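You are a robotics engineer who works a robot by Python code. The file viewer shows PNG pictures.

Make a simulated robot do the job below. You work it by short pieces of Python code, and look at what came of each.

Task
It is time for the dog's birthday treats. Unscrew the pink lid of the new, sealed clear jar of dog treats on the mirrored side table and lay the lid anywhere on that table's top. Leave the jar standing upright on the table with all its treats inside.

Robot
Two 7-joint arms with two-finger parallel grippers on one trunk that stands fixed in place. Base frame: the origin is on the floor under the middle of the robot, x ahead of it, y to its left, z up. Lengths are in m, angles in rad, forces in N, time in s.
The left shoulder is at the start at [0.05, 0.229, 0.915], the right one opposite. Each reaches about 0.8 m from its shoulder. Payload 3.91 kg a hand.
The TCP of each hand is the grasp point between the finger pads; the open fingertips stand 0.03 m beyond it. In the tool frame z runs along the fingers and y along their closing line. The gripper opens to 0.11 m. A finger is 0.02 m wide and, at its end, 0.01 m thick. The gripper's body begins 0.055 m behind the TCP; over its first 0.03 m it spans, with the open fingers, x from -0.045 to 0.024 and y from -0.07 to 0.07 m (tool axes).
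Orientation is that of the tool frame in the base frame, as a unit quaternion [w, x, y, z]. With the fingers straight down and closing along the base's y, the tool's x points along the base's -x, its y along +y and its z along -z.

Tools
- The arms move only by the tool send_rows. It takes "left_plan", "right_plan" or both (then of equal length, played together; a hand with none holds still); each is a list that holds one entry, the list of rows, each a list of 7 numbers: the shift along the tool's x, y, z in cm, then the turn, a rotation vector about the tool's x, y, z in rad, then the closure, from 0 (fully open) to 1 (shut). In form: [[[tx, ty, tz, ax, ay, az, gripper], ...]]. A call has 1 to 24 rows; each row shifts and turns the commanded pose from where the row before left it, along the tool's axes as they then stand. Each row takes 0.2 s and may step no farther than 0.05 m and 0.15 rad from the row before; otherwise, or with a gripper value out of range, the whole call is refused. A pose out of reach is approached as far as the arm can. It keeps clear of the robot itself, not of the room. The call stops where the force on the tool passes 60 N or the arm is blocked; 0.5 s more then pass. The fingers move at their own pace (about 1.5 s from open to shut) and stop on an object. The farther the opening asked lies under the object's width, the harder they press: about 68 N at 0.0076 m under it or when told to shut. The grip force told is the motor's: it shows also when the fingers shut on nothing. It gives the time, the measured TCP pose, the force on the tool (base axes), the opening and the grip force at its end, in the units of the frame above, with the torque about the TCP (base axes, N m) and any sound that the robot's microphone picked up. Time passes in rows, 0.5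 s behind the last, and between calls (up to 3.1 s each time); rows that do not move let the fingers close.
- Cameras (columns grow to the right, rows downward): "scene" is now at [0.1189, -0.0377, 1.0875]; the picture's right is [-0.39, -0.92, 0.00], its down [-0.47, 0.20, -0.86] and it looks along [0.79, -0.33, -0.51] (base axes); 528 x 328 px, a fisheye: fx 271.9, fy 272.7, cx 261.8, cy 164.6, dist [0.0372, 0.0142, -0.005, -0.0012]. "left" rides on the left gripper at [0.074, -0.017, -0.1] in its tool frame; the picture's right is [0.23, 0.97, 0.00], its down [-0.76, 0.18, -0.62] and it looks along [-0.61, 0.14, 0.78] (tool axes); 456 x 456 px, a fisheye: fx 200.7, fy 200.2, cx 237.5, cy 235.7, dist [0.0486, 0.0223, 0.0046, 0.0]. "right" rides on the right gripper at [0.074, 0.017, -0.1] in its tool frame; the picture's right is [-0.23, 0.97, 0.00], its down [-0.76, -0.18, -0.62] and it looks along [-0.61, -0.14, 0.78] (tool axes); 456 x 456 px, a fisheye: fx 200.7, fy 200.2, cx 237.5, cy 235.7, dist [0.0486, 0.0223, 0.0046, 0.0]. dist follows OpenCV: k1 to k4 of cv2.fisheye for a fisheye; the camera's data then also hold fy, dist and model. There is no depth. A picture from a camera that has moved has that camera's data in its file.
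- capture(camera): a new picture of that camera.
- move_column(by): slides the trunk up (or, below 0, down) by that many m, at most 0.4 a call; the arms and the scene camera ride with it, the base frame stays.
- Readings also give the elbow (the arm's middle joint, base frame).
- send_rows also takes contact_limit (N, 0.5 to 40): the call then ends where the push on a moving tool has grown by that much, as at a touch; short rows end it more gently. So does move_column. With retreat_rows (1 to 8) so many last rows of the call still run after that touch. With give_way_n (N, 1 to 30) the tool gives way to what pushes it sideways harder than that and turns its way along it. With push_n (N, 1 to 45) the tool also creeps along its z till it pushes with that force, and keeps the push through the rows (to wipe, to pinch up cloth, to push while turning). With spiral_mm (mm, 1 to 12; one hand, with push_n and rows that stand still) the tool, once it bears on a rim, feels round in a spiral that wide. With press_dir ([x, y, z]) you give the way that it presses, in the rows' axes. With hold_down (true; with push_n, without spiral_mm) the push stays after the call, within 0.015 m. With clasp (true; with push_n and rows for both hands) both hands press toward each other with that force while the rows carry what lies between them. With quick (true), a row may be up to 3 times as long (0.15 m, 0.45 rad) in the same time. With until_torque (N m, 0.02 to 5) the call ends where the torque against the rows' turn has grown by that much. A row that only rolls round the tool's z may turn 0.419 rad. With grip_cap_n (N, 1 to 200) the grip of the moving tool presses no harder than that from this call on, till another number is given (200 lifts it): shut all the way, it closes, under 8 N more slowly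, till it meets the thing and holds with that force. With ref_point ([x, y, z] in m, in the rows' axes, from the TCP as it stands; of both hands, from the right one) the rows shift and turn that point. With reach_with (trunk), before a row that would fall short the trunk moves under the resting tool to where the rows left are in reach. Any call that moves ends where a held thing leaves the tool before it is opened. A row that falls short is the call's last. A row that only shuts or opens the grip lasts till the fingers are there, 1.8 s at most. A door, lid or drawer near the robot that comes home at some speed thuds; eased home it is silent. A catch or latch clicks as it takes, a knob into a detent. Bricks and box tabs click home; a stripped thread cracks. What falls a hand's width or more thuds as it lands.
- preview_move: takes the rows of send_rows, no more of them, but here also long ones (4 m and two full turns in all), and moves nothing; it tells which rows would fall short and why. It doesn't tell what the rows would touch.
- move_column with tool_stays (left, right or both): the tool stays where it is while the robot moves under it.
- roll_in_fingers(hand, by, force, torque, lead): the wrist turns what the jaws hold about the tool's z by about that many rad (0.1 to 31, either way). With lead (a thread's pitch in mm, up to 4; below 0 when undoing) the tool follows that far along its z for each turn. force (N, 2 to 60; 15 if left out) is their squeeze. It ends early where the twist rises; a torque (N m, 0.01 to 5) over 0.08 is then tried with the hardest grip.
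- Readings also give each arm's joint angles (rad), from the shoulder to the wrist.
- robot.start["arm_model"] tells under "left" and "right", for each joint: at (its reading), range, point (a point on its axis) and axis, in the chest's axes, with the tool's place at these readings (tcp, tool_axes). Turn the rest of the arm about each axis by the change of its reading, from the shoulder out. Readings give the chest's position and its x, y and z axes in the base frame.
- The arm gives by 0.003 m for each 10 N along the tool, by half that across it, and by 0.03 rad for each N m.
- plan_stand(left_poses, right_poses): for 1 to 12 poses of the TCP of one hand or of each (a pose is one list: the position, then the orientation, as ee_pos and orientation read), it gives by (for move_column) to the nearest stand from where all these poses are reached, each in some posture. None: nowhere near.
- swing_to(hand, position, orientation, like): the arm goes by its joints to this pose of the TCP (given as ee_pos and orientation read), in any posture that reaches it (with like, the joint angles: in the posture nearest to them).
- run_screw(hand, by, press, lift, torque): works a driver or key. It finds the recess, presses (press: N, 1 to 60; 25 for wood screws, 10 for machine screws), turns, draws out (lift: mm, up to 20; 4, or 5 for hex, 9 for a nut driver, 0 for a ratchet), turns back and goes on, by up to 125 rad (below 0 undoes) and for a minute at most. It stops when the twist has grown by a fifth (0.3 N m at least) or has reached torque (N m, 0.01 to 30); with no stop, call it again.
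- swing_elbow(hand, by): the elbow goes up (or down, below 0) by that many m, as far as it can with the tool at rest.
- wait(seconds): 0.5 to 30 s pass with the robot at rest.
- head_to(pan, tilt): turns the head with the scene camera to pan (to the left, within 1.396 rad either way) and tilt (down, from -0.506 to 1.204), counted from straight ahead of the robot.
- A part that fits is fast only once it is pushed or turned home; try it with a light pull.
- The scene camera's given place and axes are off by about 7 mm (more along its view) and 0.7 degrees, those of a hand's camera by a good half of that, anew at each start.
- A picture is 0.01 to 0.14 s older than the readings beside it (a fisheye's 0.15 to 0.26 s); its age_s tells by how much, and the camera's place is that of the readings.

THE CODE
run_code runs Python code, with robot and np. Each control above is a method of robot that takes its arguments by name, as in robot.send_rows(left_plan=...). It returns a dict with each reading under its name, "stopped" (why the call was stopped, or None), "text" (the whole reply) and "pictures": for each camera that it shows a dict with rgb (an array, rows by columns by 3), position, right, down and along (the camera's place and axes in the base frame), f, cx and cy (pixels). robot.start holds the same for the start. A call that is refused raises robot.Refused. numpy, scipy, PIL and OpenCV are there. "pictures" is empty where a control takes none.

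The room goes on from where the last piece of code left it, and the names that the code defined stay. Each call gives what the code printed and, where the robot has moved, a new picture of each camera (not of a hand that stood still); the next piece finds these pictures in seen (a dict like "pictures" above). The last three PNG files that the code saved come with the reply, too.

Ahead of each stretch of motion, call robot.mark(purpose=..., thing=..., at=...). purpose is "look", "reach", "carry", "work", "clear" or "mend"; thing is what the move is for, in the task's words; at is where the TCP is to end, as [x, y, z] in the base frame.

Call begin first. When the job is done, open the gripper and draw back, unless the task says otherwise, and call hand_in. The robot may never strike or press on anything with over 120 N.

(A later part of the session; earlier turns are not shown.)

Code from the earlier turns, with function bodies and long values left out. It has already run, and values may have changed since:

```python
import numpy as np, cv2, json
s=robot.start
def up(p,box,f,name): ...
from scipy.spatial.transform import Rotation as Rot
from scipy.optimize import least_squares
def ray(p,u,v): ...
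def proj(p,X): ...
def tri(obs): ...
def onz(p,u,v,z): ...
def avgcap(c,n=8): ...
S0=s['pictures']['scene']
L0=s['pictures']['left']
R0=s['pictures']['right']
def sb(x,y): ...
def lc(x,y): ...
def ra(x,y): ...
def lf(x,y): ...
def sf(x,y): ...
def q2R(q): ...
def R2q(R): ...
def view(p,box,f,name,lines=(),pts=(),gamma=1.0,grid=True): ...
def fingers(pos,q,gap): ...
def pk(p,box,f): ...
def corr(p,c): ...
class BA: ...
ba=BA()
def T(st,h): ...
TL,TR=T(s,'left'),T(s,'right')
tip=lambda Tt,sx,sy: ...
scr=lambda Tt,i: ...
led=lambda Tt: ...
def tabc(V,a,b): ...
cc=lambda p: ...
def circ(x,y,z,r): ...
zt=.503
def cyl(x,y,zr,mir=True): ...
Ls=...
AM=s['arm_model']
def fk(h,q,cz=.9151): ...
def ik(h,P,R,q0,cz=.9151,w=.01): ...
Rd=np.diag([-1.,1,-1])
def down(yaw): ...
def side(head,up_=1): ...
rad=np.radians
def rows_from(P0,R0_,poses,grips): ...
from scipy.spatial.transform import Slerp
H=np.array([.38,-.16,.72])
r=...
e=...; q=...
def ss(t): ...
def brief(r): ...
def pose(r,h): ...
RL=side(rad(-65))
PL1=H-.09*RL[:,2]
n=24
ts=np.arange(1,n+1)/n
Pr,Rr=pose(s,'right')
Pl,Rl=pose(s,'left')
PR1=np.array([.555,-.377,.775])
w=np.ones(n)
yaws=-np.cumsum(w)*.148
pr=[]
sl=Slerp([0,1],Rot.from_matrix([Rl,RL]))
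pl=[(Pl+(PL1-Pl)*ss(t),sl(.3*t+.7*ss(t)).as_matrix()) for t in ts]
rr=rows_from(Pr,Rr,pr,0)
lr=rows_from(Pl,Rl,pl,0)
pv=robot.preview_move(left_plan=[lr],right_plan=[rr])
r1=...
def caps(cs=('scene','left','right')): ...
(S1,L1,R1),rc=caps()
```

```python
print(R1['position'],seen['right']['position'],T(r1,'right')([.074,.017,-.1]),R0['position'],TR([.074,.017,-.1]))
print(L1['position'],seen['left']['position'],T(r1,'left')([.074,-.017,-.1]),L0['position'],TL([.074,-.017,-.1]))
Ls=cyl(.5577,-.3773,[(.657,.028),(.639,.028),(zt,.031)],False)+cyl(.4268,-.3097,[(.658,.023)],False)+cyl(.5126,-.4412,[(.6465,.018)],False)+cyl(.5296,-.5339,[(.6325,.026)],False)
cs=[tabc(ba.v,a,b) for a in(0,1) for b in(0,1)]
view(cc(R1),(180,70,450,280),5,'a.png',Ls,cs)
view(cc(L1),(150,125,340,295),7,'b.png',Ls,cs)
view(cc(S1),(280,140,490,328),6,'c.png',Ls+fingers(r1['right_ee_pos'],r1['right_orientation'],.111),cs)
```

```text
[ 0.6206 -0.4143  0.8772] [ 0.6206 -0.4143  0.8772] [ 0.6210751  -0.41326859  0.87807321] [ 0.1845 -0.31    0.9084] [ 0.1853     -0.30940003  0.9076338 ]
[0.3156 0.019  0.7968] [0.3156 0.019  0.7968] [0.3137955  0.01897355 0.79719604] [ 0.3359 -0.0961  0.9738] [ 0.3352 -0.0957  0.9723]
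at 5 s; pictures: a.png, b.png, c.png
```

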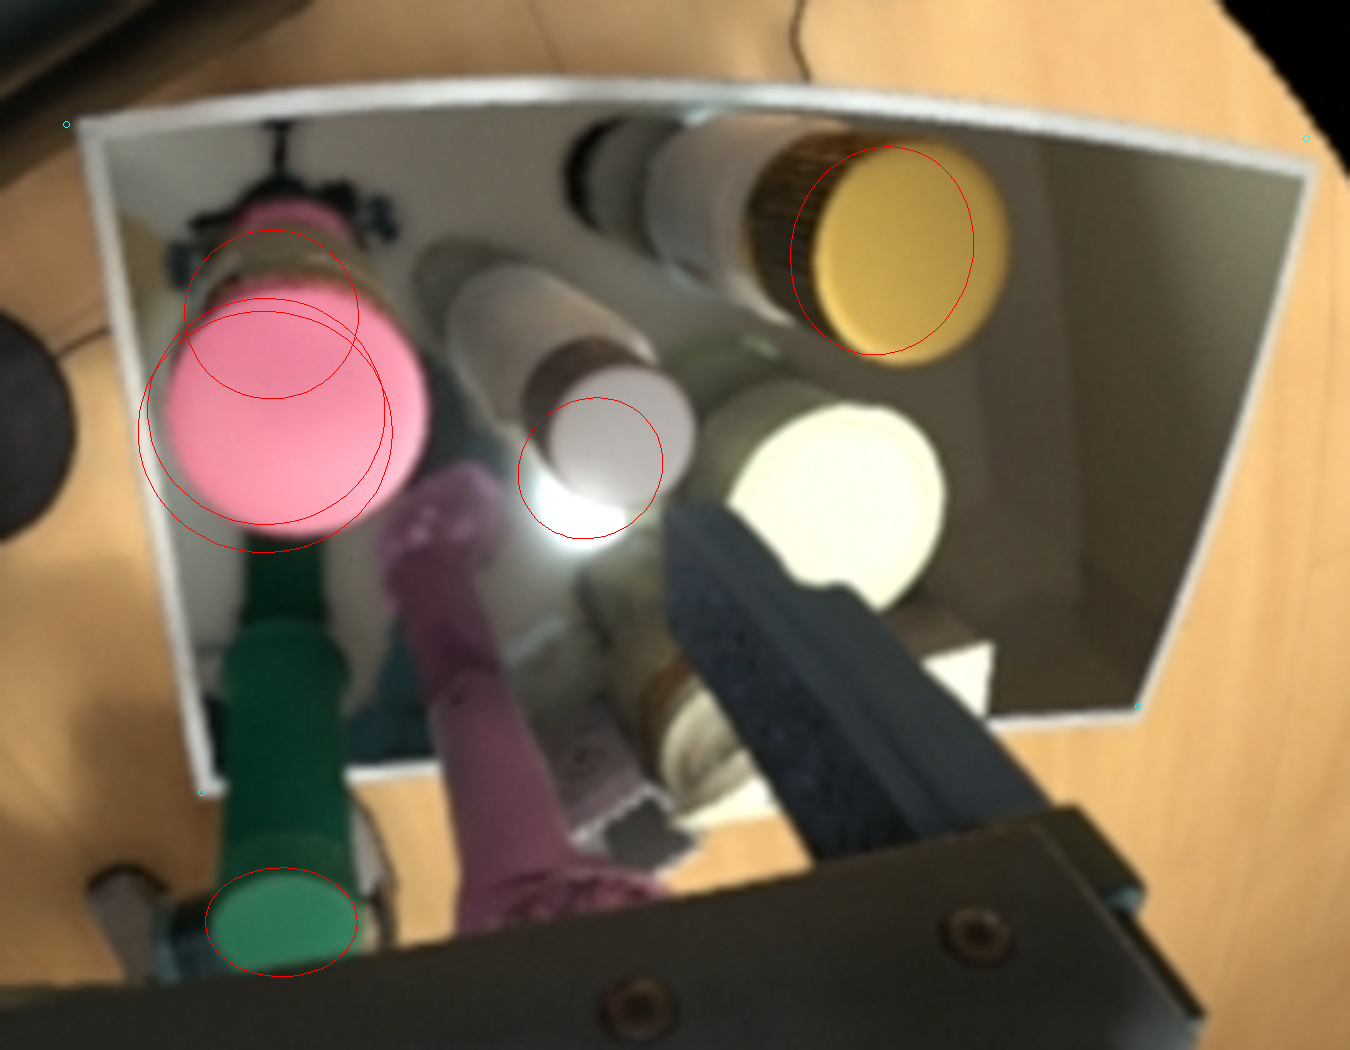

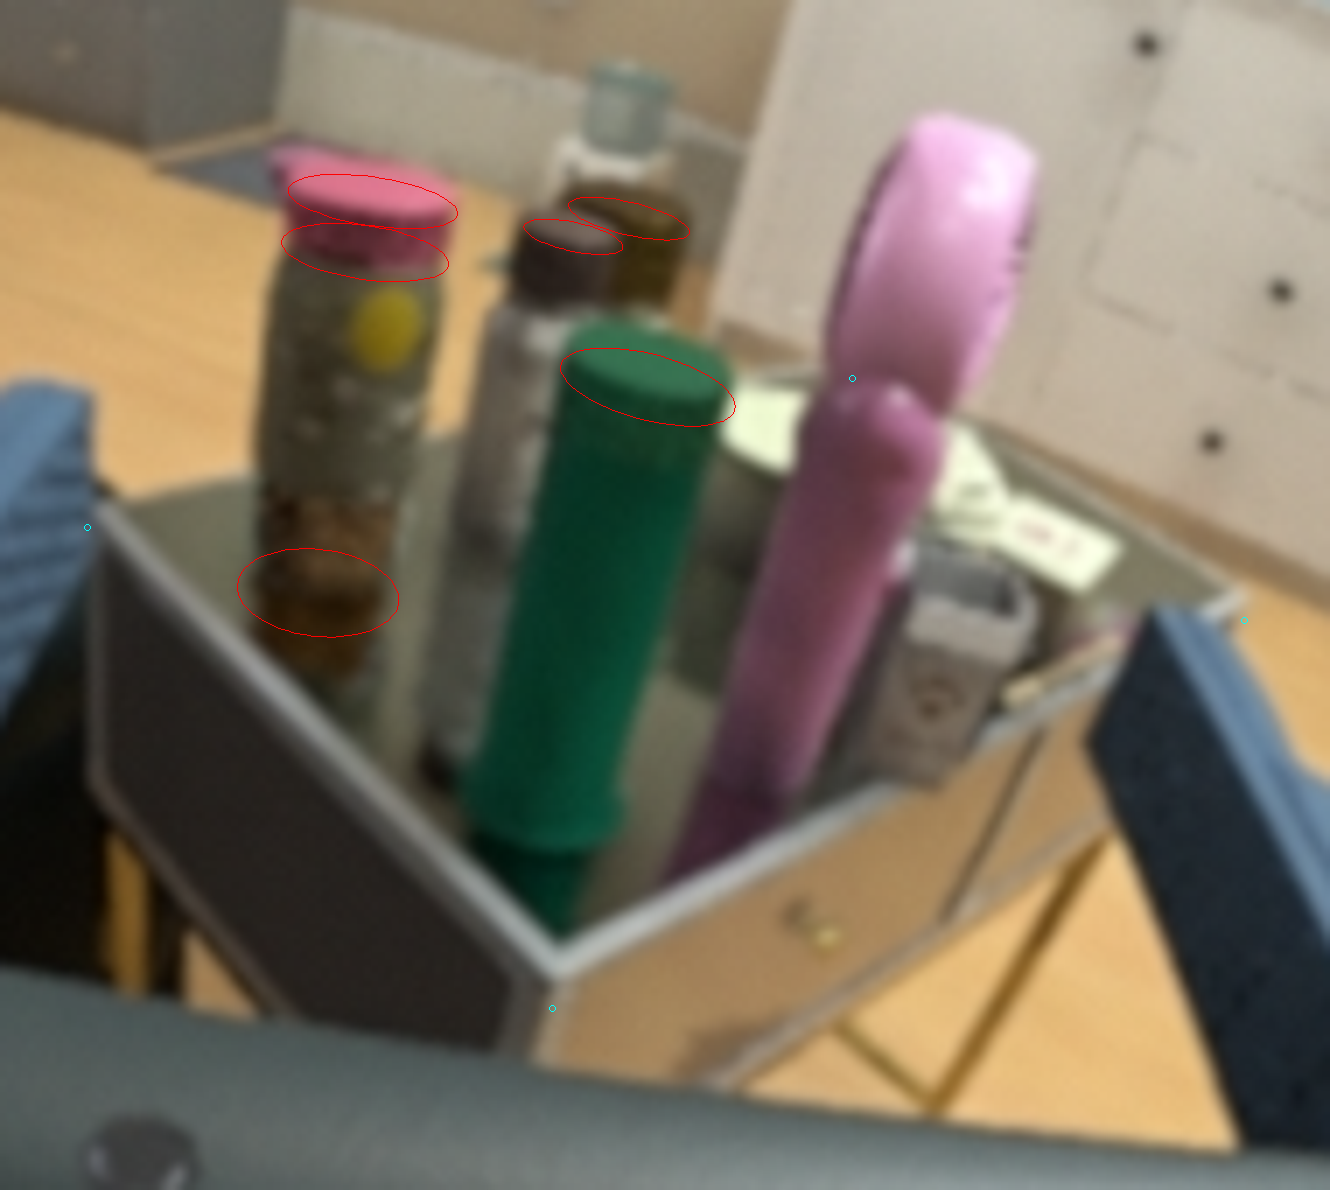

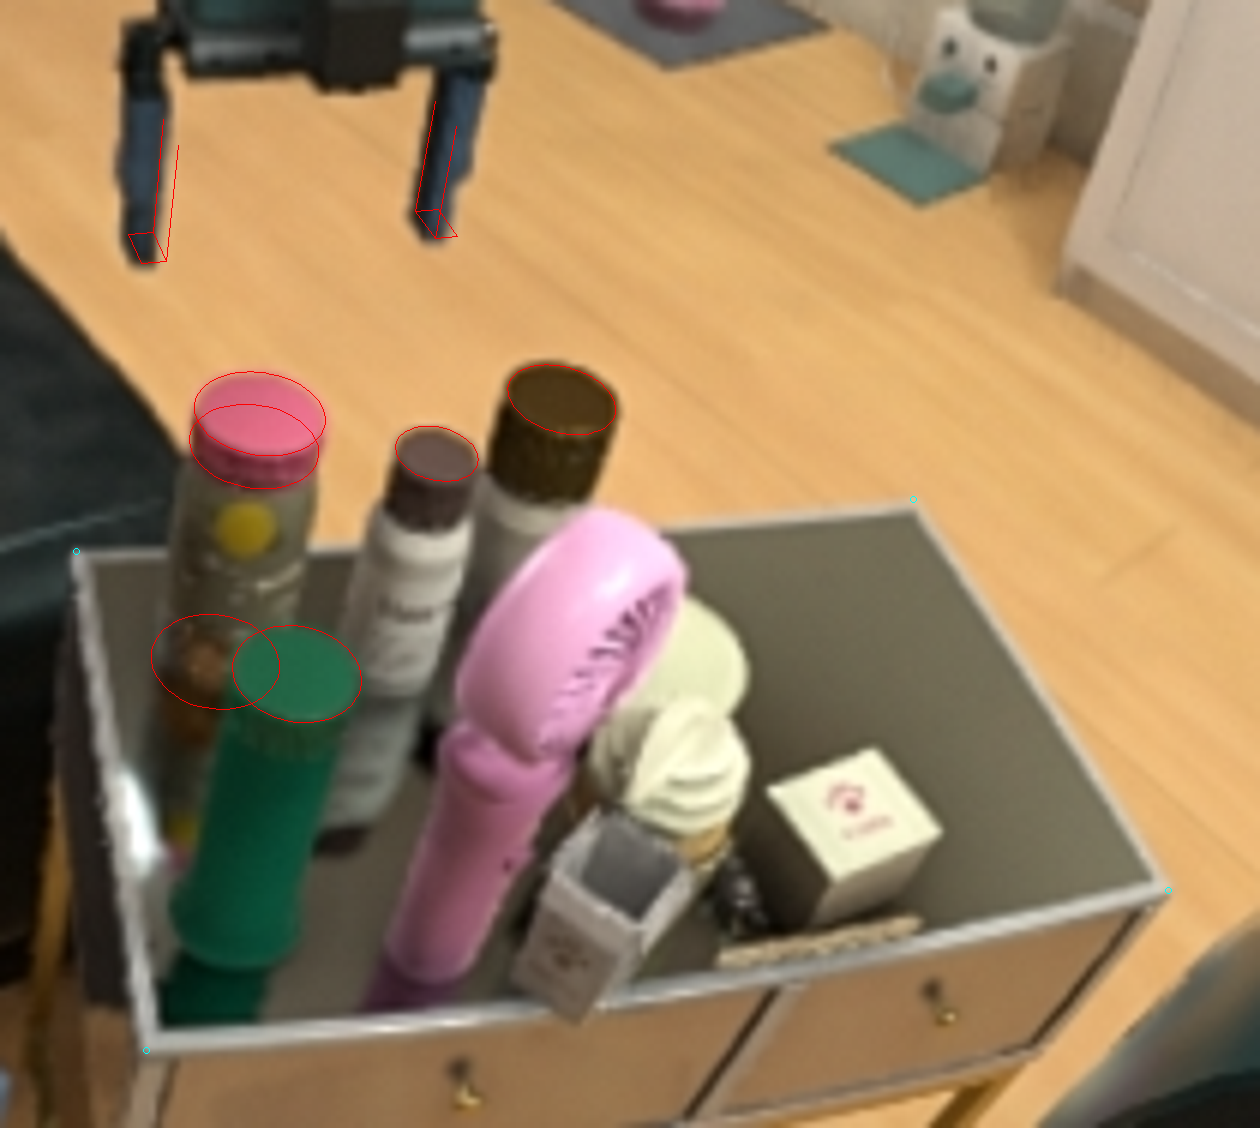

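```python
A=pk(R1,(180,70),5);B=pk(L1,(150,125),7);C=pk(S1,(280,140),6)
def addpt(n,os_,sig=.6):
    if n not in ba.v: ba.var(n,tri([(cc(a),u,v) for a,u,v in os_])[0])
    for o in os_: ba.ob(n,(lambda n:lambda V:V[n])(n),o,sig)
addpt('lid',[A(297,411),B(376,186)]);addpt('green',[A(283,926),B(648,360)]);addpt('mauve',[A(623,436),B(575,226)]);addpt('brown',[A(914,250),B(628,204)])
addpt('knobL',[B(826,936)]);addpt('box2',[A(992,642)]);addpt('dot',[sb(305,287),lc(475,712),B(388,330)])
for (a,b),os_ in {(0,0):[A(198,798),B(556,975)],(0,1):[A(1143,716),B(1245,598)],(1,0):[A(78,121)],(1,1):[A(1318,160),C(917,499)]}.items():
    for o in os_: ba.ob('corner%d%d'%(a,b),(lambda a,b:lambda V:tabc(V,a,b))(a,b),o,.7)
TR1=T(r1,'right')
ba.ob('tip1',tip(TR1,-1,-1),C(160,266),.8);ba.ob('tip1',tip(TR1,-1,1),C(430,243),.8)
ba.var('zm',[.505])
for o in [sb(247,592),lc(678,566)]: ba.ob('dotm',lambda V:np.r_[V['dot'][:2],2*V['zm'][0]-V['dot'][2]],o,.8)
ba.solve();ba.show()
x,y,z=ba.v['lid'];zt=ba.v['zm'][0]
Ls=cyl(x,y,[(z,.0285),(z-.018,.0285),(z-.035,.032),(zt,.028)],True)
view(cc(R1),(195,90,295,190),10,'a.png',Ls,gamma=.7)
view(cc(L1),(170,135,240,235),12,'b.png',Ls,gamma=.7)
view(cc(S1),(290,190,360,290),12,'c.png',Ls,gamma=.7)
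print('lamp mirrored',tri([(cc(R0),202,221),(cc(S0),301,276),(cc(R1),296,171)]))
```

```text
res tip:right [ 2.8 -0.8]
res brown:left [-2.2 -0. ]
res corner00:right [0.6 2.3]
res brown:left [ 2.2 -0.7]
res corner11:right [-0.3 -2.2]
cost 52.202925765157175 203
scene [ 0.0178  0.0002 -0.0045 -0.0094 -0.0056  0.0042] +- [0.0026 0.0026 0.0018 0.0011 0.0015 0.0019]
left [-0.0042 -0.0063  0.0018  0.0002 -0.0006  0.0032] +- [0.0023 0.0016 0.0018 0.0003 0.0008 0.001 ]
right [-0.0084  0.0022 -0.0006  0.0009  0.0057  0.0029] +- [0.0025 0.0014 0.002  0.0003 0.0008 0.001 ]
g [0.0563 0.0282 0.0098] +- [0.0005 0.001  0.0003]
scr [ 0.0243  0.0253  0.046  -0.0673] +- [0.0008 0.0003 0.0005 0.0011]
led [ 0.0256  0.0066 -0.0915] +- [0.0008 0.0002 0.0011]
lid [ 0.5609 -0.3846  0.6568] +- [0.0007 0.0008 0.0011]
green [ 0.4272 -0.3102  0.6618] +- [0.0007 0.0006 0.001 ]
mauve [ 0.5169 -0.4514  0.6439] +- [0.0007 0.0009 0.0012]
brown [ 0.5303 -0.5403  0.6352] +- [0.0008 0.0015 0.0015]
knobL [ 0.328  -0.3802  0.4498] +- [0.0013 0.0016 0.003 ]
knobR [ 0.2386 -0.6066  0.4498] +- [0.0015 0.0028 0.0032]
box1 [ 0.3454 -0.5271  0.558 ] +- [0.0014 0.0019 0.002 ]
box2 [ 0.3352 -0.5904  0.5581] +- [0.0011 0.0015 0.0018]
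box3 [ 0.2836 -0.5812  0.5579] +- [0.0013 0.0024 0.0022]
box4 [ 0.2938 -0.5177  0.5579] +- [0.0013 0.0019 0.0022]
lampbase [ 0.5307 -0.0362  0.023 ] +- [0.0055 0.0046 0.0111]
leg [ 0.3915 -0.2572 -0.0056] +- [0.0052 0.004  0.0116]
legR [ 0.2176 -0.7023 -0.0028] +- [0.0042 0.0075 0.0115]
tab [ 0.3881 -0.2469  0.5106 -0.3822  0.2834  0.4963] +- [0.0009 0.0007 0.0014 0.0027 0.0015 0.002 ]
dot [ 0.5393 -0.3674  0.616 ] +- [0.0021 0.0025 0.0025]
zm [0.5087] +- [0.0037]
lamp mirrored (array([ 0.46335476, -0.40346114,  0.50699657]), [array([23.3,  1.9]), array([39.4, -6. ]), array([-26.3,  -1.1])])
at 5 s; pictures: a.png, b.png, c.png
```

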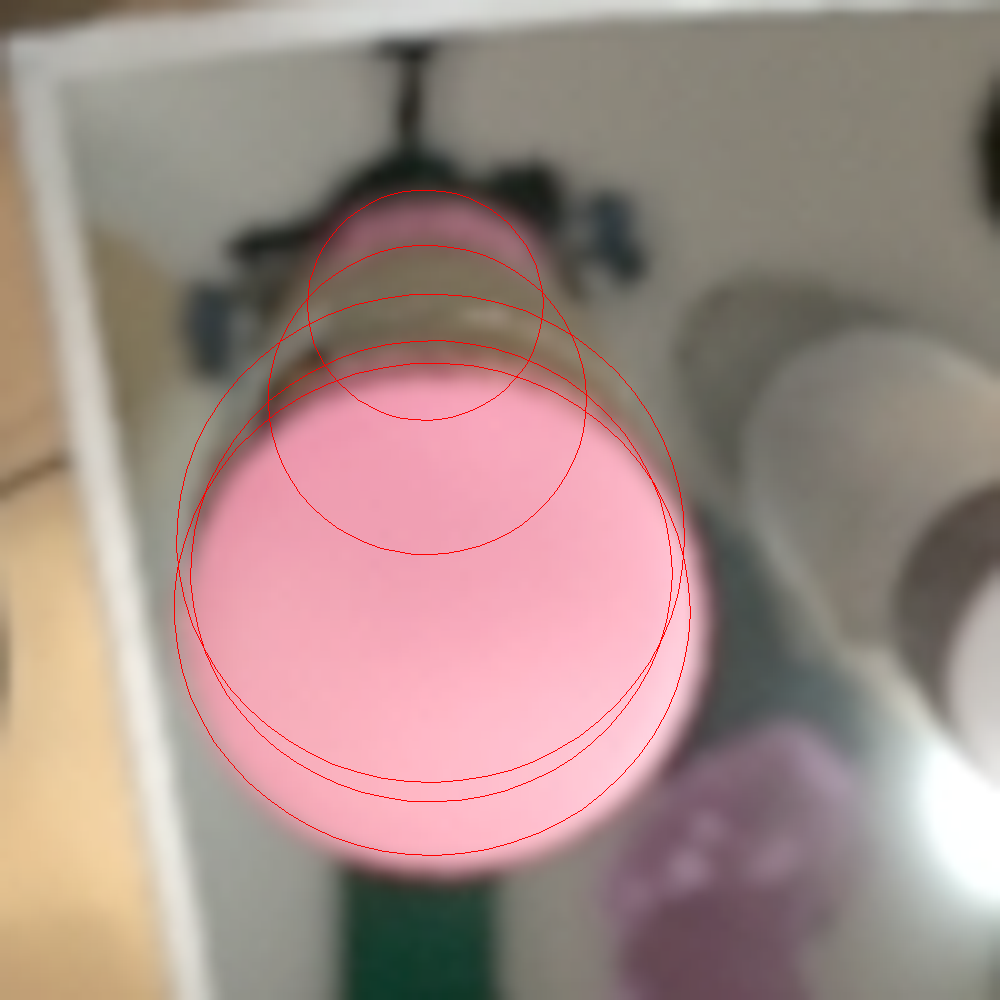

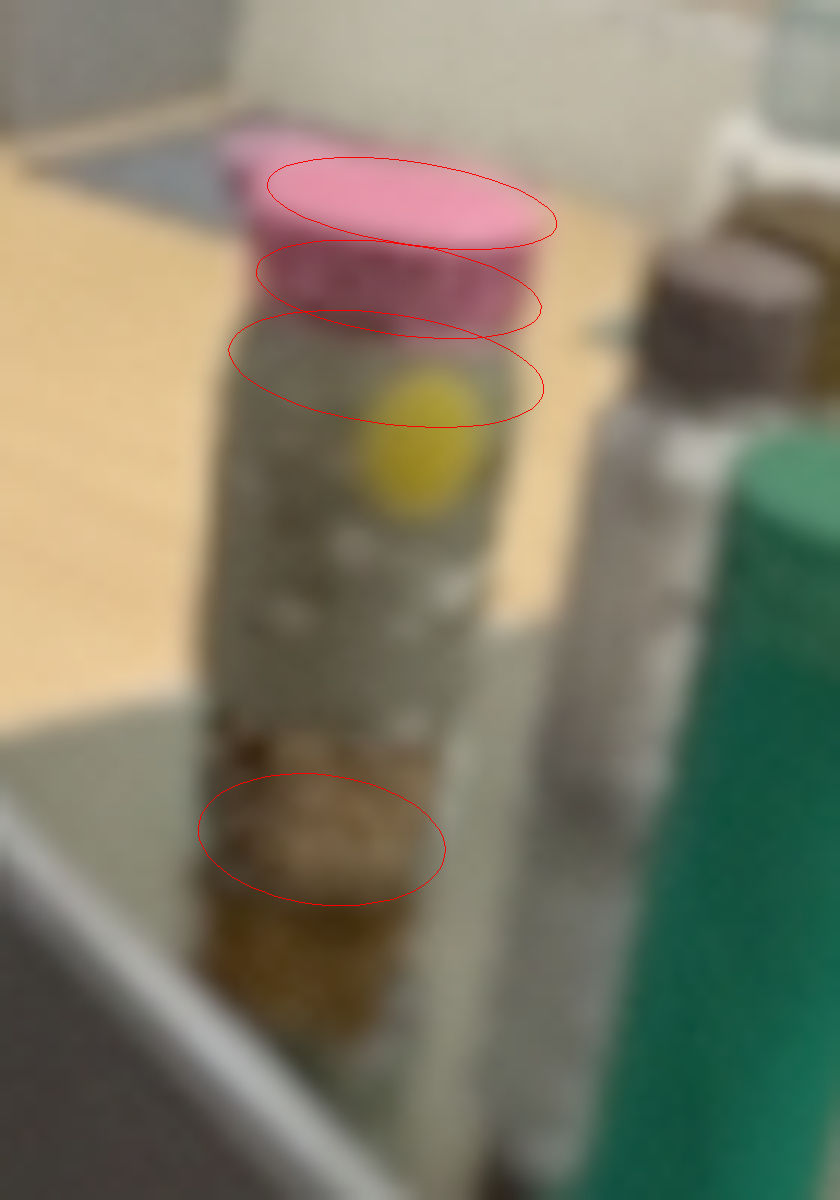

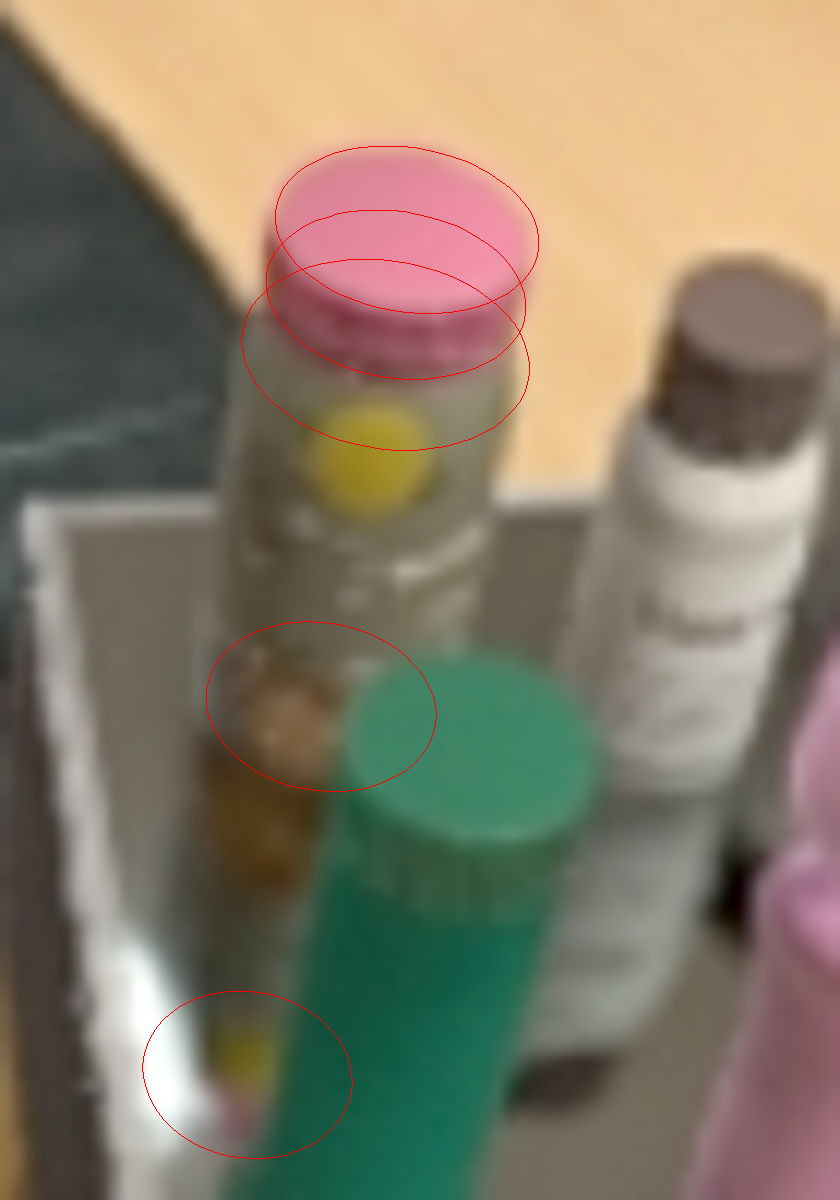

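```python
def best(r,h):
    P,R=pose(r,h);p2,R2,_=fk(h,r[h+'_joint angles'],r['chest position'][2]);return P,p2
print(best(r1,'right'),best(r1,'left'))
def yawof(R): return np.arctan2(-R[1,0],-R[0,0])
J=np.array([.5605,-.385])
Pr,Rr=pose(r1,'right');Pr=np.array([.554,-.378,.777])
y0=yaws[-1];y1=rad(-275);n=14
w=np.r_[.5,np.ones(8),.8,.3,0,0,0];ys=y0+(y1-y0)*np.cumsum(w)/w.sum()
pr=[]
for i in range(n):
    t=(i+1)/n;p=np.r_[Pr[:2]+(J-Pr[:2])*ss(t/.6),Pr[2]+(.672-Pr[2])*ss(t)];pr.append((p,down(ys[i])))
rr=rows_from(Pr,Rr,pr,.2)
pv=robot.preview_move(right_plan=[rr]);print(pv['text'])
if 'every row is in reach' in pv['text']:
    robot.mark(purpose='reach',thing='pink lid of the clear jar of dog treats',at=[.5605,-.385,.672])
    r2=robot.send_rows(right_plan=[rr]);brief(r2);print(best(r2,'right'))
    (S2,L2,R2),_=caps()
    F=fingers(r2['right_ee_pos'],r2['right_orientation'],r2['right_finger_gap']+.002)
    view(cc(R2),(100,110,380,300),4,'a.png',Ls[:2]+F,gamma=.7)
    view(cc(L2),(160,115,250,215),11,'b.png',Ls[:2]+F,gamma=.7)
    view(cc(S2),(285,170,365,260),12,'c.png',Ls[:2]+F,gamma=.7)
```

```text
(array([ 0.5537, -0.3779,  0.7782]), array([ 0.55374462, -0.37724473,  0.77660963])) (array([ 0.3409, -0.0787,  0.7231]), array([ 0.34129539, -0.07898621,  0.72305399]))
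every row is in reach
t 8.6 stopped None
left [0.3407, -0.0788, 0.723] [0.378, 0.598, -0.381, 0.596] F [0.6, 0.0, 0.1] T [0.02, -0.05, 0.03] gap 0.1101 0.0 
   q [0.049, 0.3, -0.756, 2.187, 0.819, -0.492, 2.653] elb [0.082, 0.3065, 0.6164]
right [0.5618, -0.3821, 0.6716] [0.001, -0.677, 0.736, 0.0] F [0.0, 0.1, -0.6] T [0.01, -0.02, -0.01] gap 0.0881 0.1 
   q [-1.162, 2.538, 0.471, 1.129, -0.798, 1.037, 1.763] elb [0.2956, -0.3964, 1.0036]
{"right joints allow a turn about the tool's z of": [1.222, -4.712], 'trunk travel left (down, up)': [-0.135, 0.368], 'chest position': [0.0001, -0.0001, 0.915], 'head pan, tilt': [-0.398, 0.536]}
(array([ 0.5618, -0.3821,  0.6716]), array([ 0.56211674, -0.38227745,  0.6721536 ]))
at 9 s; pictures: scene, right, a.png, b.png, c.png
```

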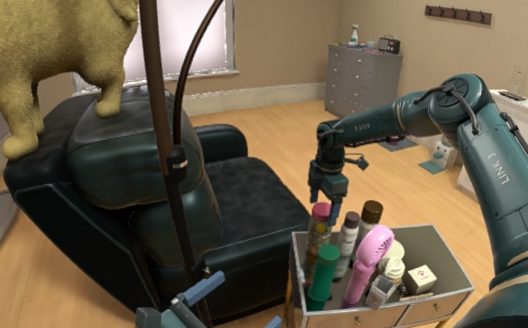

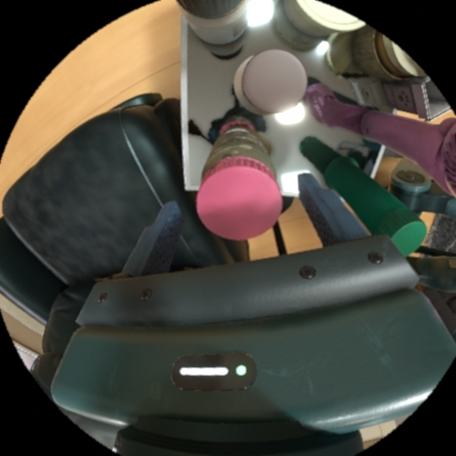

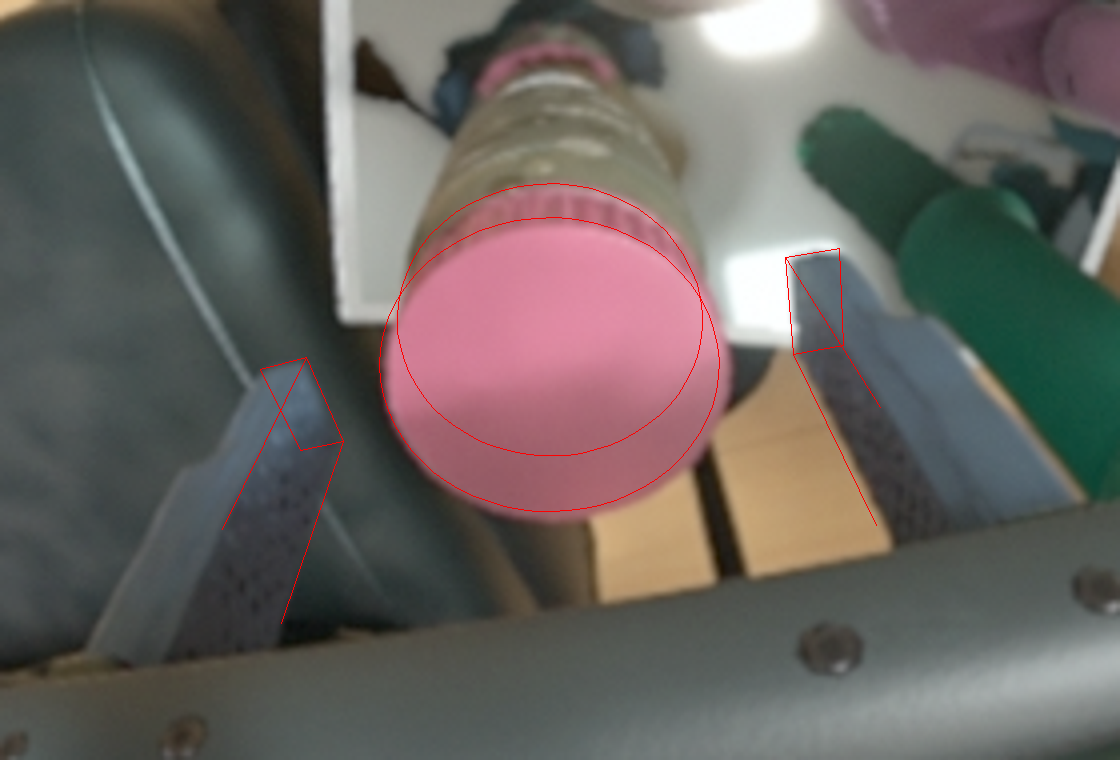

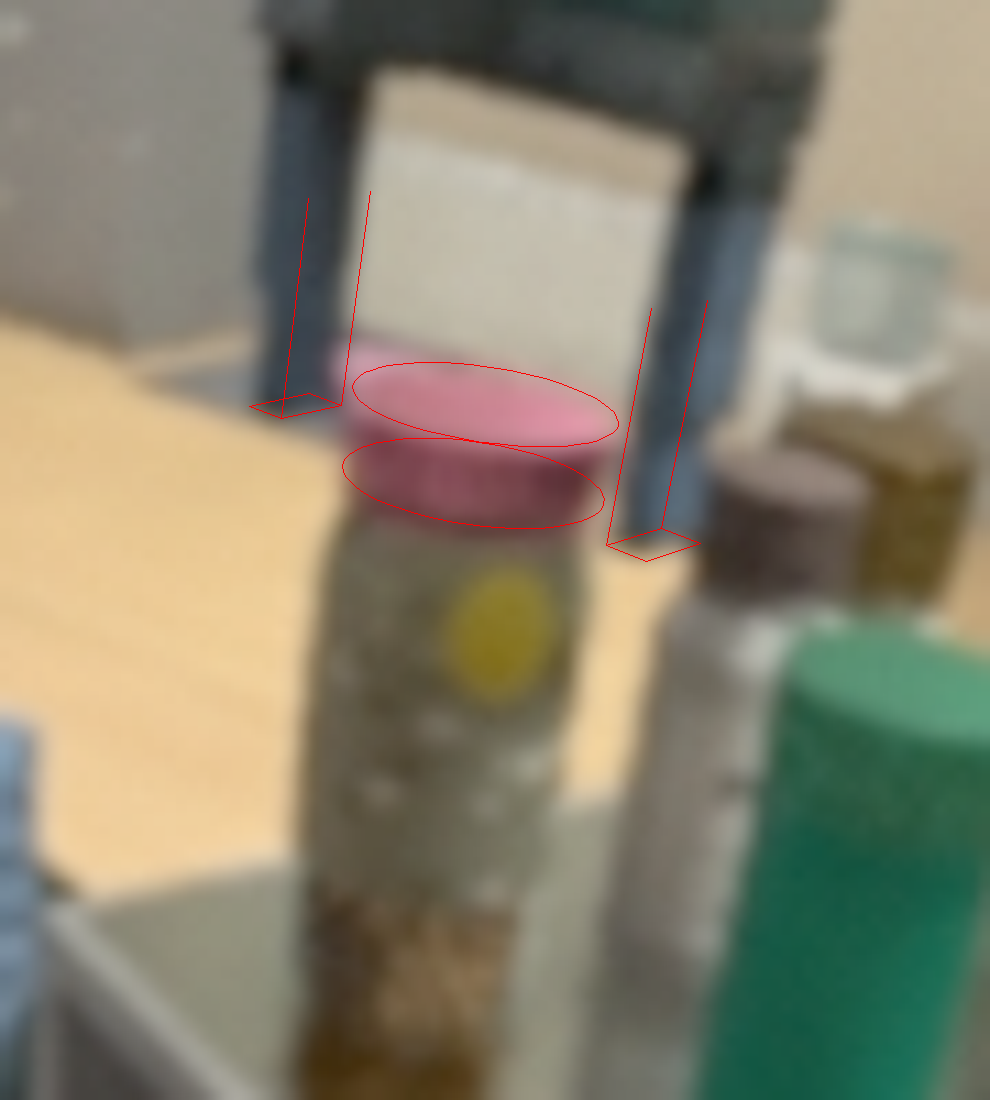

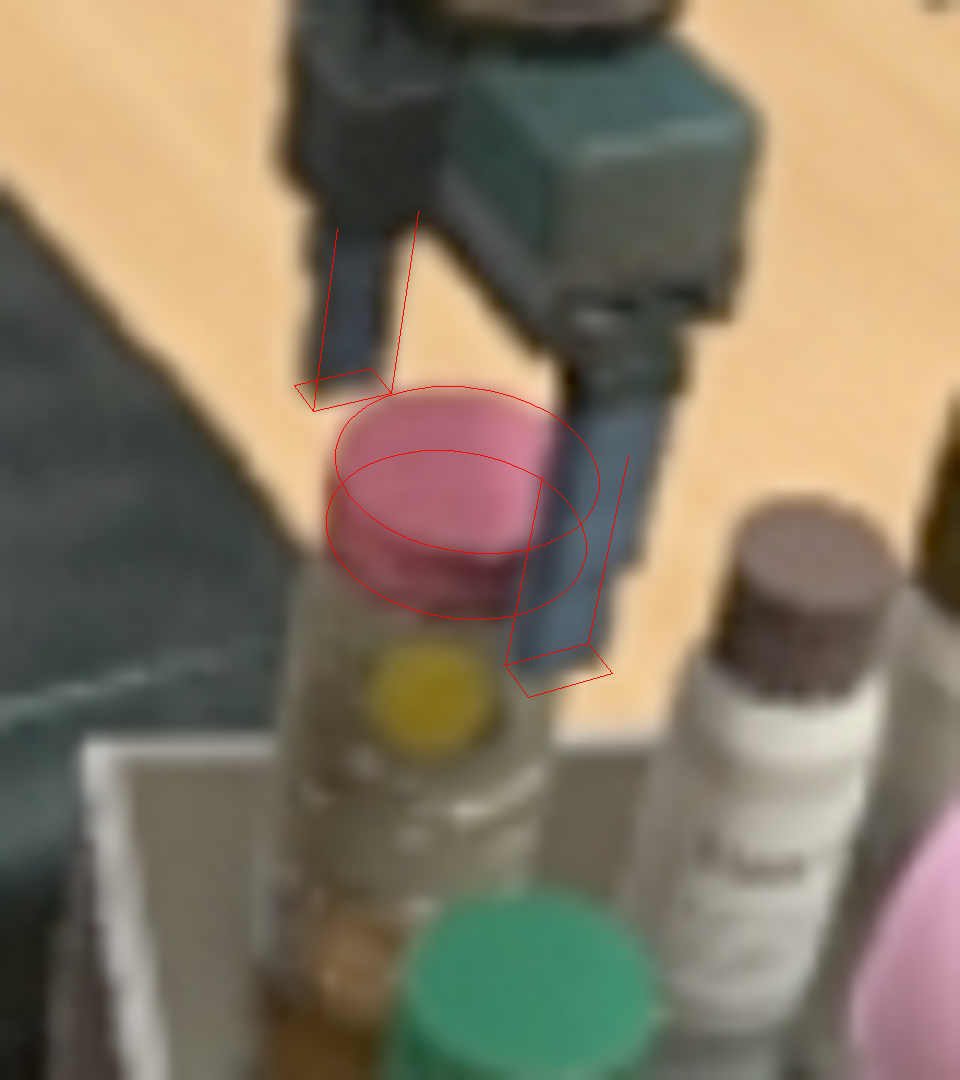

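```python
Pr,Rr=pose(r2,'right')
Pg=Pr+np.array([-.0018,-.0017,-.0005])
rr=rows_from(Pr,Rr,[(Pg,Rr),(Pg,Rr)],[.3,1])
rr[1][:6]=[0]*6
robot.mark(purpose='reach',thing='pink lid of the clear jar of dog treats',at=[float(v) for v in Pg])
r3=robot.send_rows(right_plan=[rr]);brief(r3);print(best(r3,'right'))
(S3,L3,R3),_=caps()
F=fingers(r3['right_ee_pos'],r3['right_orientation'],r3['right_finger_gap']+.002)
view(cc(R3),(130,110,350,280),5,'a.png',gamma=.7)
view(cc(L3),(160,115,250,235),9,'b.png',gamma=.7)
view(cc(S3),(285,170,365,260),12,'c.png',gamma=.7)
```

```text
t 9.8 stopped None
left [0.3406, -0.0787, 0.723] [0.378, 0.598, -0.381, 0.596] F [-0.4, 0.2, 0.8] T [-0.02, -0.03, 0.02] gap 0.1101 0.1 
   q [0.049, 0.302, -0.756, 2.187, 0.819, -0.492, 2.653] elb [0.082, 0.3065, 0.6164]
right [0.561, -0.384, 0.6715] [0.001, -0.677, 0.736, 0.0] F [-1.5, 0.2, 2.2] T [-0.01, 0.0, -0.02] gap 0.0552 67.8 
   q [-1.157, 2.531, 0.466, 1.138, -0.801, 1.031, 1.763] elb [0.2904, -0.4015, 1.0034]
{"right joints allow a turn about the tool's z of": [1.222, -4.712], 'trunk travel left (down, up)': [-0.135, 0.368], 'chest position': [-0.0001, 0.0, 0.915], 'head pan, tilt': [-0.398, 0.536]}
(array([ 0.561 , -0.384 ,  0.6715]), array([ 0.56031769, -0.38466497,  0.67168878]))
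at 10 s; pictures: scene, right, left, a.png, b.png, c.png
```

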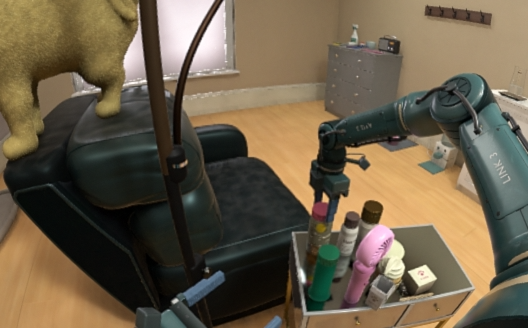

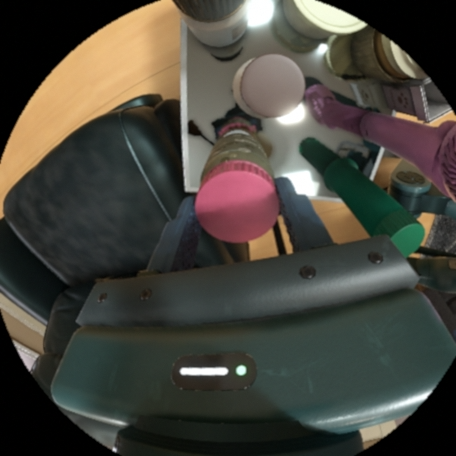

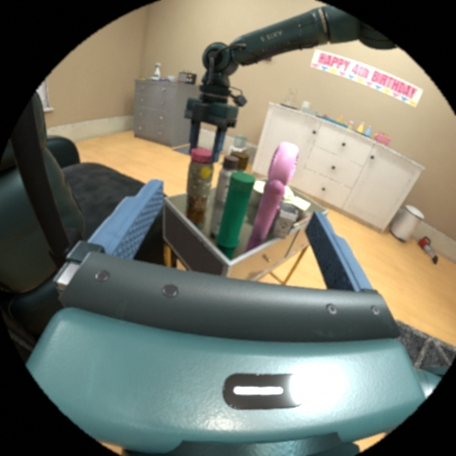

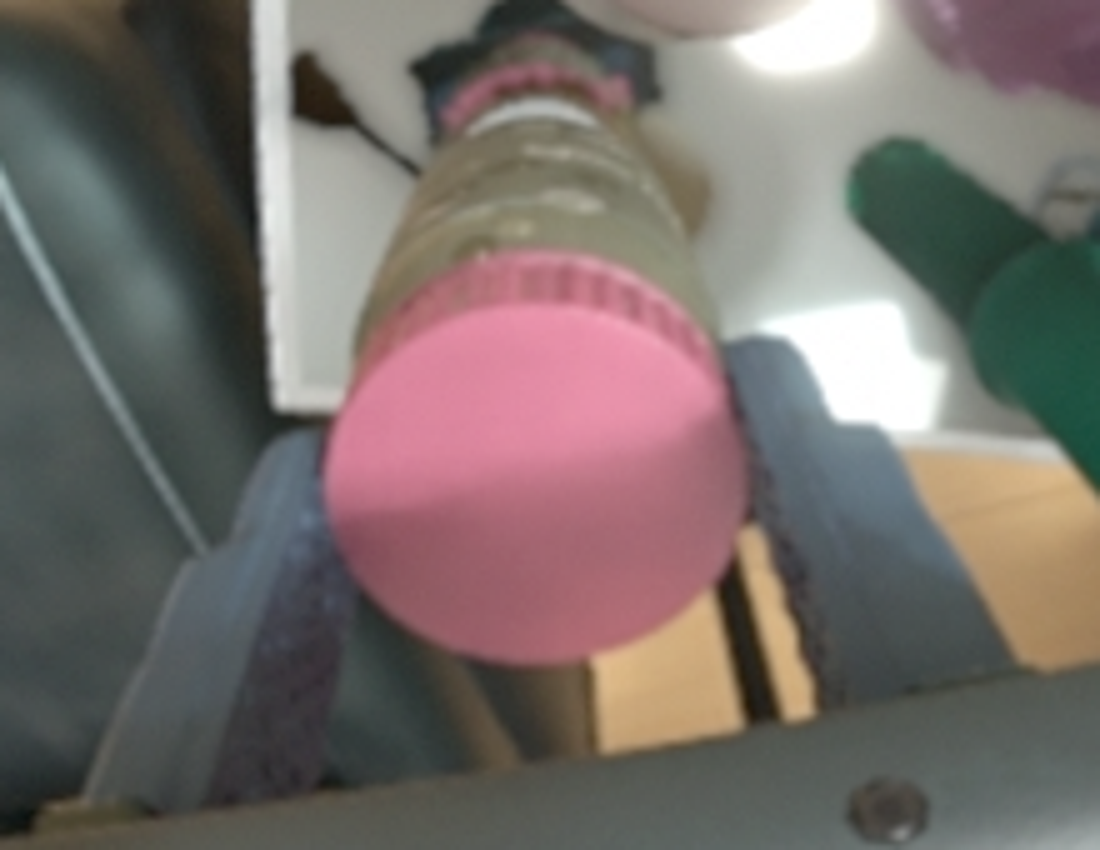

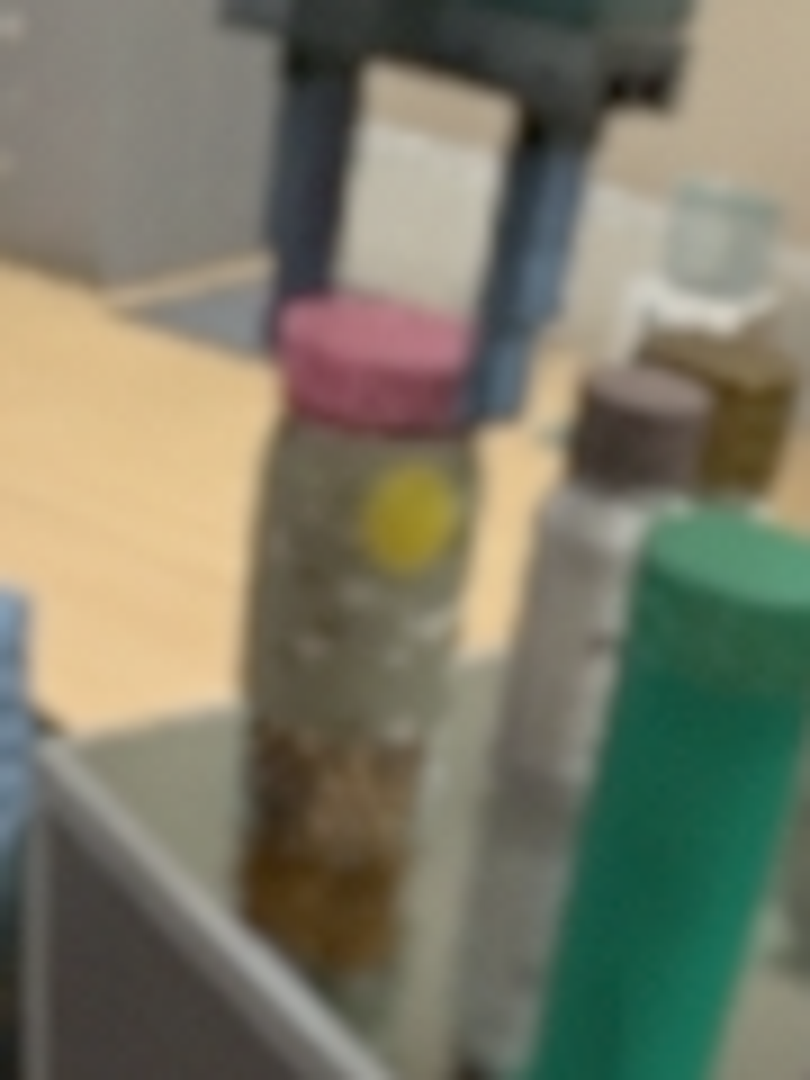

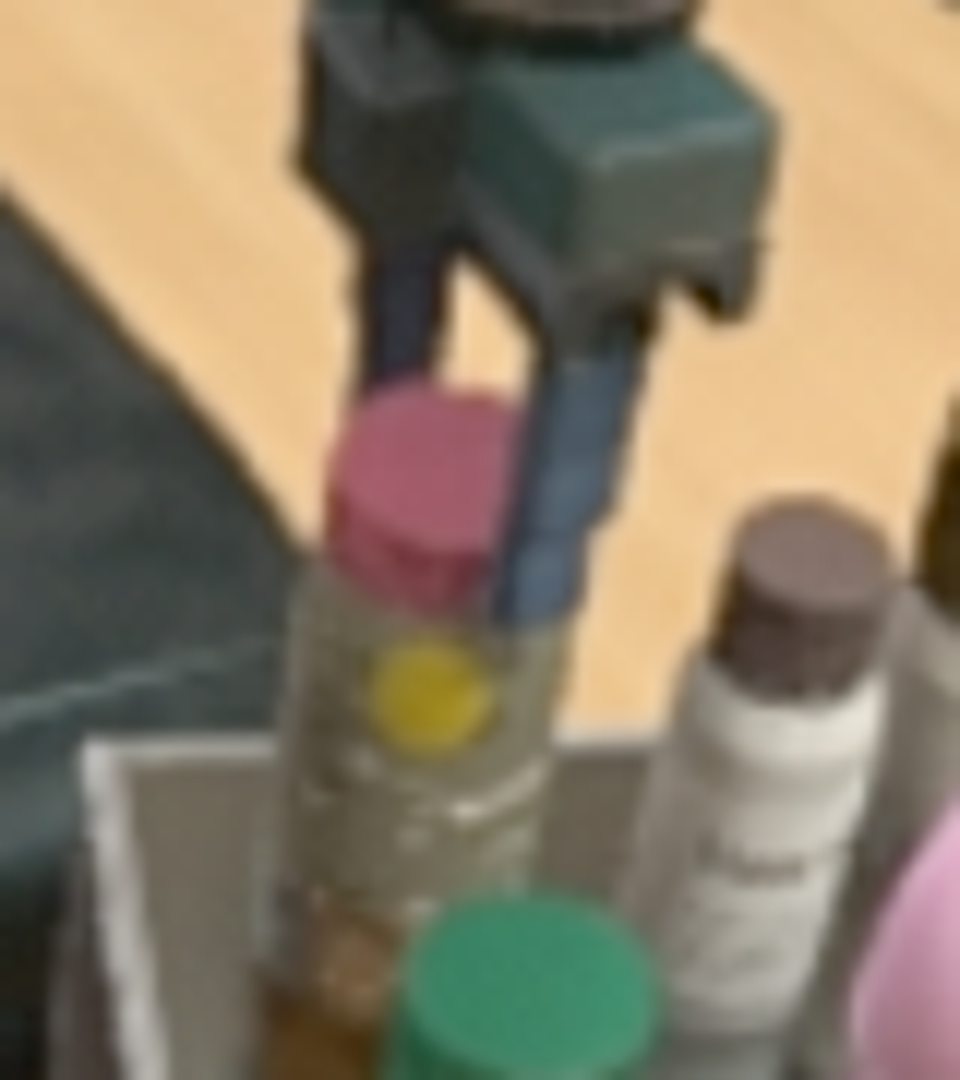

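```python
def bez(Ps,t):
    Ps=[np.array(p,float) for p in Ps]
    while len(Ps)>1: Ps=[a*(1-t)+b*t for a,b in zip(Ps,Ps[1:])]
    return Ps[0]
Pr,Rr=pose(r3,'right');Pr=np.array([.5605,-.3843,.6716]);PICK=Pr.copy();Pl,Rl=pose(r3,'left')
H=np.array([.38,-.16,.74]);HZ=.833;n=24;pr=[];pl=[]
for i in range(n):
    t=(i+1)/n
    xy=bez([Pr[:2],[.565,-.265],[.413,-.225],H[:2]],ss((t-.14)/.8));z=Pr[2]+(HZ-Pr[2])*ss(t/.5)
    pr.append((np.r_[xy,z],down(rad(-275-5*ss(t)))))
    u=ss((t-.55)/.45);p=Pl+(H-Pl)*u;pl.append((p,RL))
    rel=RL.T@(pr[-1][0]-p)
    print(i,np.round(pr[-1][0],3),'green gap %.3f'%(np.hypot(*(xy-[.427,-.310]))-.056),'bottom %.3f'%(z-.162),'in left y,z',np.round(rel[1:],3))
rr=rows_from(Pr,down(rad(-275)),pr,1);lr=rows_from(Pl,RL,pl,0)
pv=robot.preview_move(left_plan=[lr],right_plan=[rr]);print(pv['text'])
```

```text
0 [ 0.56  -0.384  0.675] green gap 0.097 bottom 0.513 in left y,z [-0.07  0.37]
1 [ 0.56  -0.384  0.684] green gap 0.097 bottom 0.522 in left y,z [-0.07  0.37]
2 [ 0.56  -0.384  0.697] green gap 0.097 bottom 0.535 in left y,z [-0.07  0.37]
3 [ 0.561 -0.383  0.713] green gap 0.096 bottom 0.551 in left y,z [-0.071  0.369]
4 [ 0.561 -0.377  0.732] green gap 0.093 bottom 0.570 in left y,z [-0.073  0.363]
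5 [ 0.56  -0.366  0.752] green gap 0.088 bottom 0.590 in left y,z [-0.077  0.354]
6 [ 0.558 -0.353  0.772] green gap 0.082 bottom 0.610 in left y,z [-0.081  0.34 ]
7 [ 0.553 -0.337  0.791] green gap 0.073 bottom 0.629 in left y,z [-0.084  0.324]
8 [ 0.545 -0.319  0.808] green gap 0.063 bottom 0.646 in left y,z [-0.084  0.305]
9 [ 0.534 -0.301  0.821] green gap 0.052 bottom 0.659 in left y,z [-0.081  0.284]
10 [ 0.52  -0.284  0.83 ] green gap 0.040 bottom 0.668 in left y,z [-0.076  0.262]
11 [ 0.503 -0.267  0.833] green gap 0.031 bottom 0.671 in left y,z [-0.067  0.239]
12 [ 0.484 -0.251  0.833] green gap 0.026 bottom 0.671 in left y,z [-0.057  0.217]
13 [ 0.464 -0.236  0.833] green gap 0.026 bottom 0.671 in left y,z [-0.045  0.193]
14 [ 0.445 -0.222  0.833] green gap 0.034 bottom 0.671 in left y,z [-0.034  0.167]
15 [ 0.427 -0.209  0.833] green gap 0.045 bottom 0.671 in left y,z [-0.023  0.14 ]
16 [ 0.413 -0.197  0.833] green gap 0.058 bottom 0.671 in left y,z [-0.015  0.112]
17 [ 0.401 -0.187  0.833] green gap 0.070 bottom 0.671 in left y,z [-0.008  0.085]
18 [ 0.392 -0.177  0.833] green gap 0.082 bottom 0.671 in left y,z [-0.004  0.061]
19 [ 0.386 -0.169  0.833] green gap 0.091 bottom 0.671 in left y,z [-0.002  0.039]
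20 [ 0.382 -0.164  0.833] green gap 0.097 bottom 0.671 in left y,z [-0.001  0.021]
21 [ 0.38  -0.16   0.833] green gap 0.101 bottom 0.671 in left y,z [-0.     0.009]
22 [ 0.38  -0.16   0.833] green gap 0.101 bottom 0.671 in left y,z [-0.     0.002]
23 [ 0.38  -0.16   0.833] green gap 0.101 bottom 0.671 in left y,z [0. 0.]
left hand would fall short: row 23 (row 23: the arm would meet the robot's body; short by 0.005 m and 0.0 rad; another posture of the arm reaches the last pose; with reach_with the robot looks for a place from which the rows are in reach)
at 10 s; pictures: scene
```

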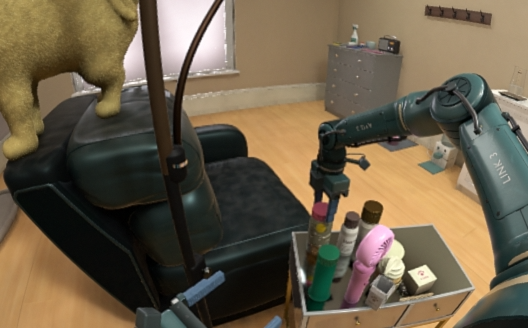

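```python
def carry_plan(H,hd):
    pr=[];pl=[];HZ=H[2]+.093
    for i in range(24):
        t=(i+1)/24
        xy=bez([Pr[:2],[.57,-.26],H[:2]+[.035,-.065],H[:2]],ss((t-.14)/.8));z=Pr[2]+(HZ-Pr[2])*ss(t/.5)
        pr.append((np.r_[xy,z],down(rad(-275-5*ss(t)))))
        u=ss((t-.5)/.5);pl.append((Pl+(H-Pl)*u,side(rad(-65+(hd+65)*u))))
    return pl,pr
for Hh,hd in[([.38,-.16,.74],-75),([.38,-.15,.74],-72),([.38,-.14,.74],-65),([.39,-.16,.74],-80),([.36,-.14,.74],-75)]:
    pl,pr=carry_plan(np.array(Hh),hd)
    rr=rows_from(Pr,down(rad(-275)),pr,1);lr=rows_from(Pl,RL,pl,0)
    print(Hh,hd,robot.preview_move(left_plan=[lr],right_plan=[rr])['text'])
    rr=rows_from(Pr,down(rad(-275)),pr[2::3],1)+[[0,0,0,0,0,-.4,1]]*15;lr=rows_from(Pl,RL,pl[2::3],0)+[[0]*7]*15
    print('   turn:',robot.preview_move(left_plan=[lr],right_plan=[rr])['text'])
view(cc(S1),(130,0,290,328),4,'a.png',[[[.53,-.036,z] for z in np.linspace(0,1.3,30)]],gamma=.6)
view(cc(R1),(0,120,210,420),4,'b.png',[[[.53,-.036,z] for z in np.linspace(0,1.0,30)]],gamma=.6)
view(cc(L1),(0,60,120,300),5,'c.png',[[[.53,-.036,z] for z in np.linspace(0.4,1.0,30)]],gamma=.6)
```

```text
[0.38, -0.16, 0.74] -75 every row is in reach
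   turn: every row is in reach
[0.38, -0.15, 0.74] -72 every row is in reach
   turn: every row is in reach
[0.38, -0.14, 0.74] -65 every row is in reach
   turn: every row is in reach
[0.39, -0.16, 0.74] -80 every row is in reach
   turn: every row is in reach
[0.36, -0.14, 0.74] -75 every row is in reach
   turn: every row is in reach
at 10 s; pictures: scene, a.png, b.png, c.png
```

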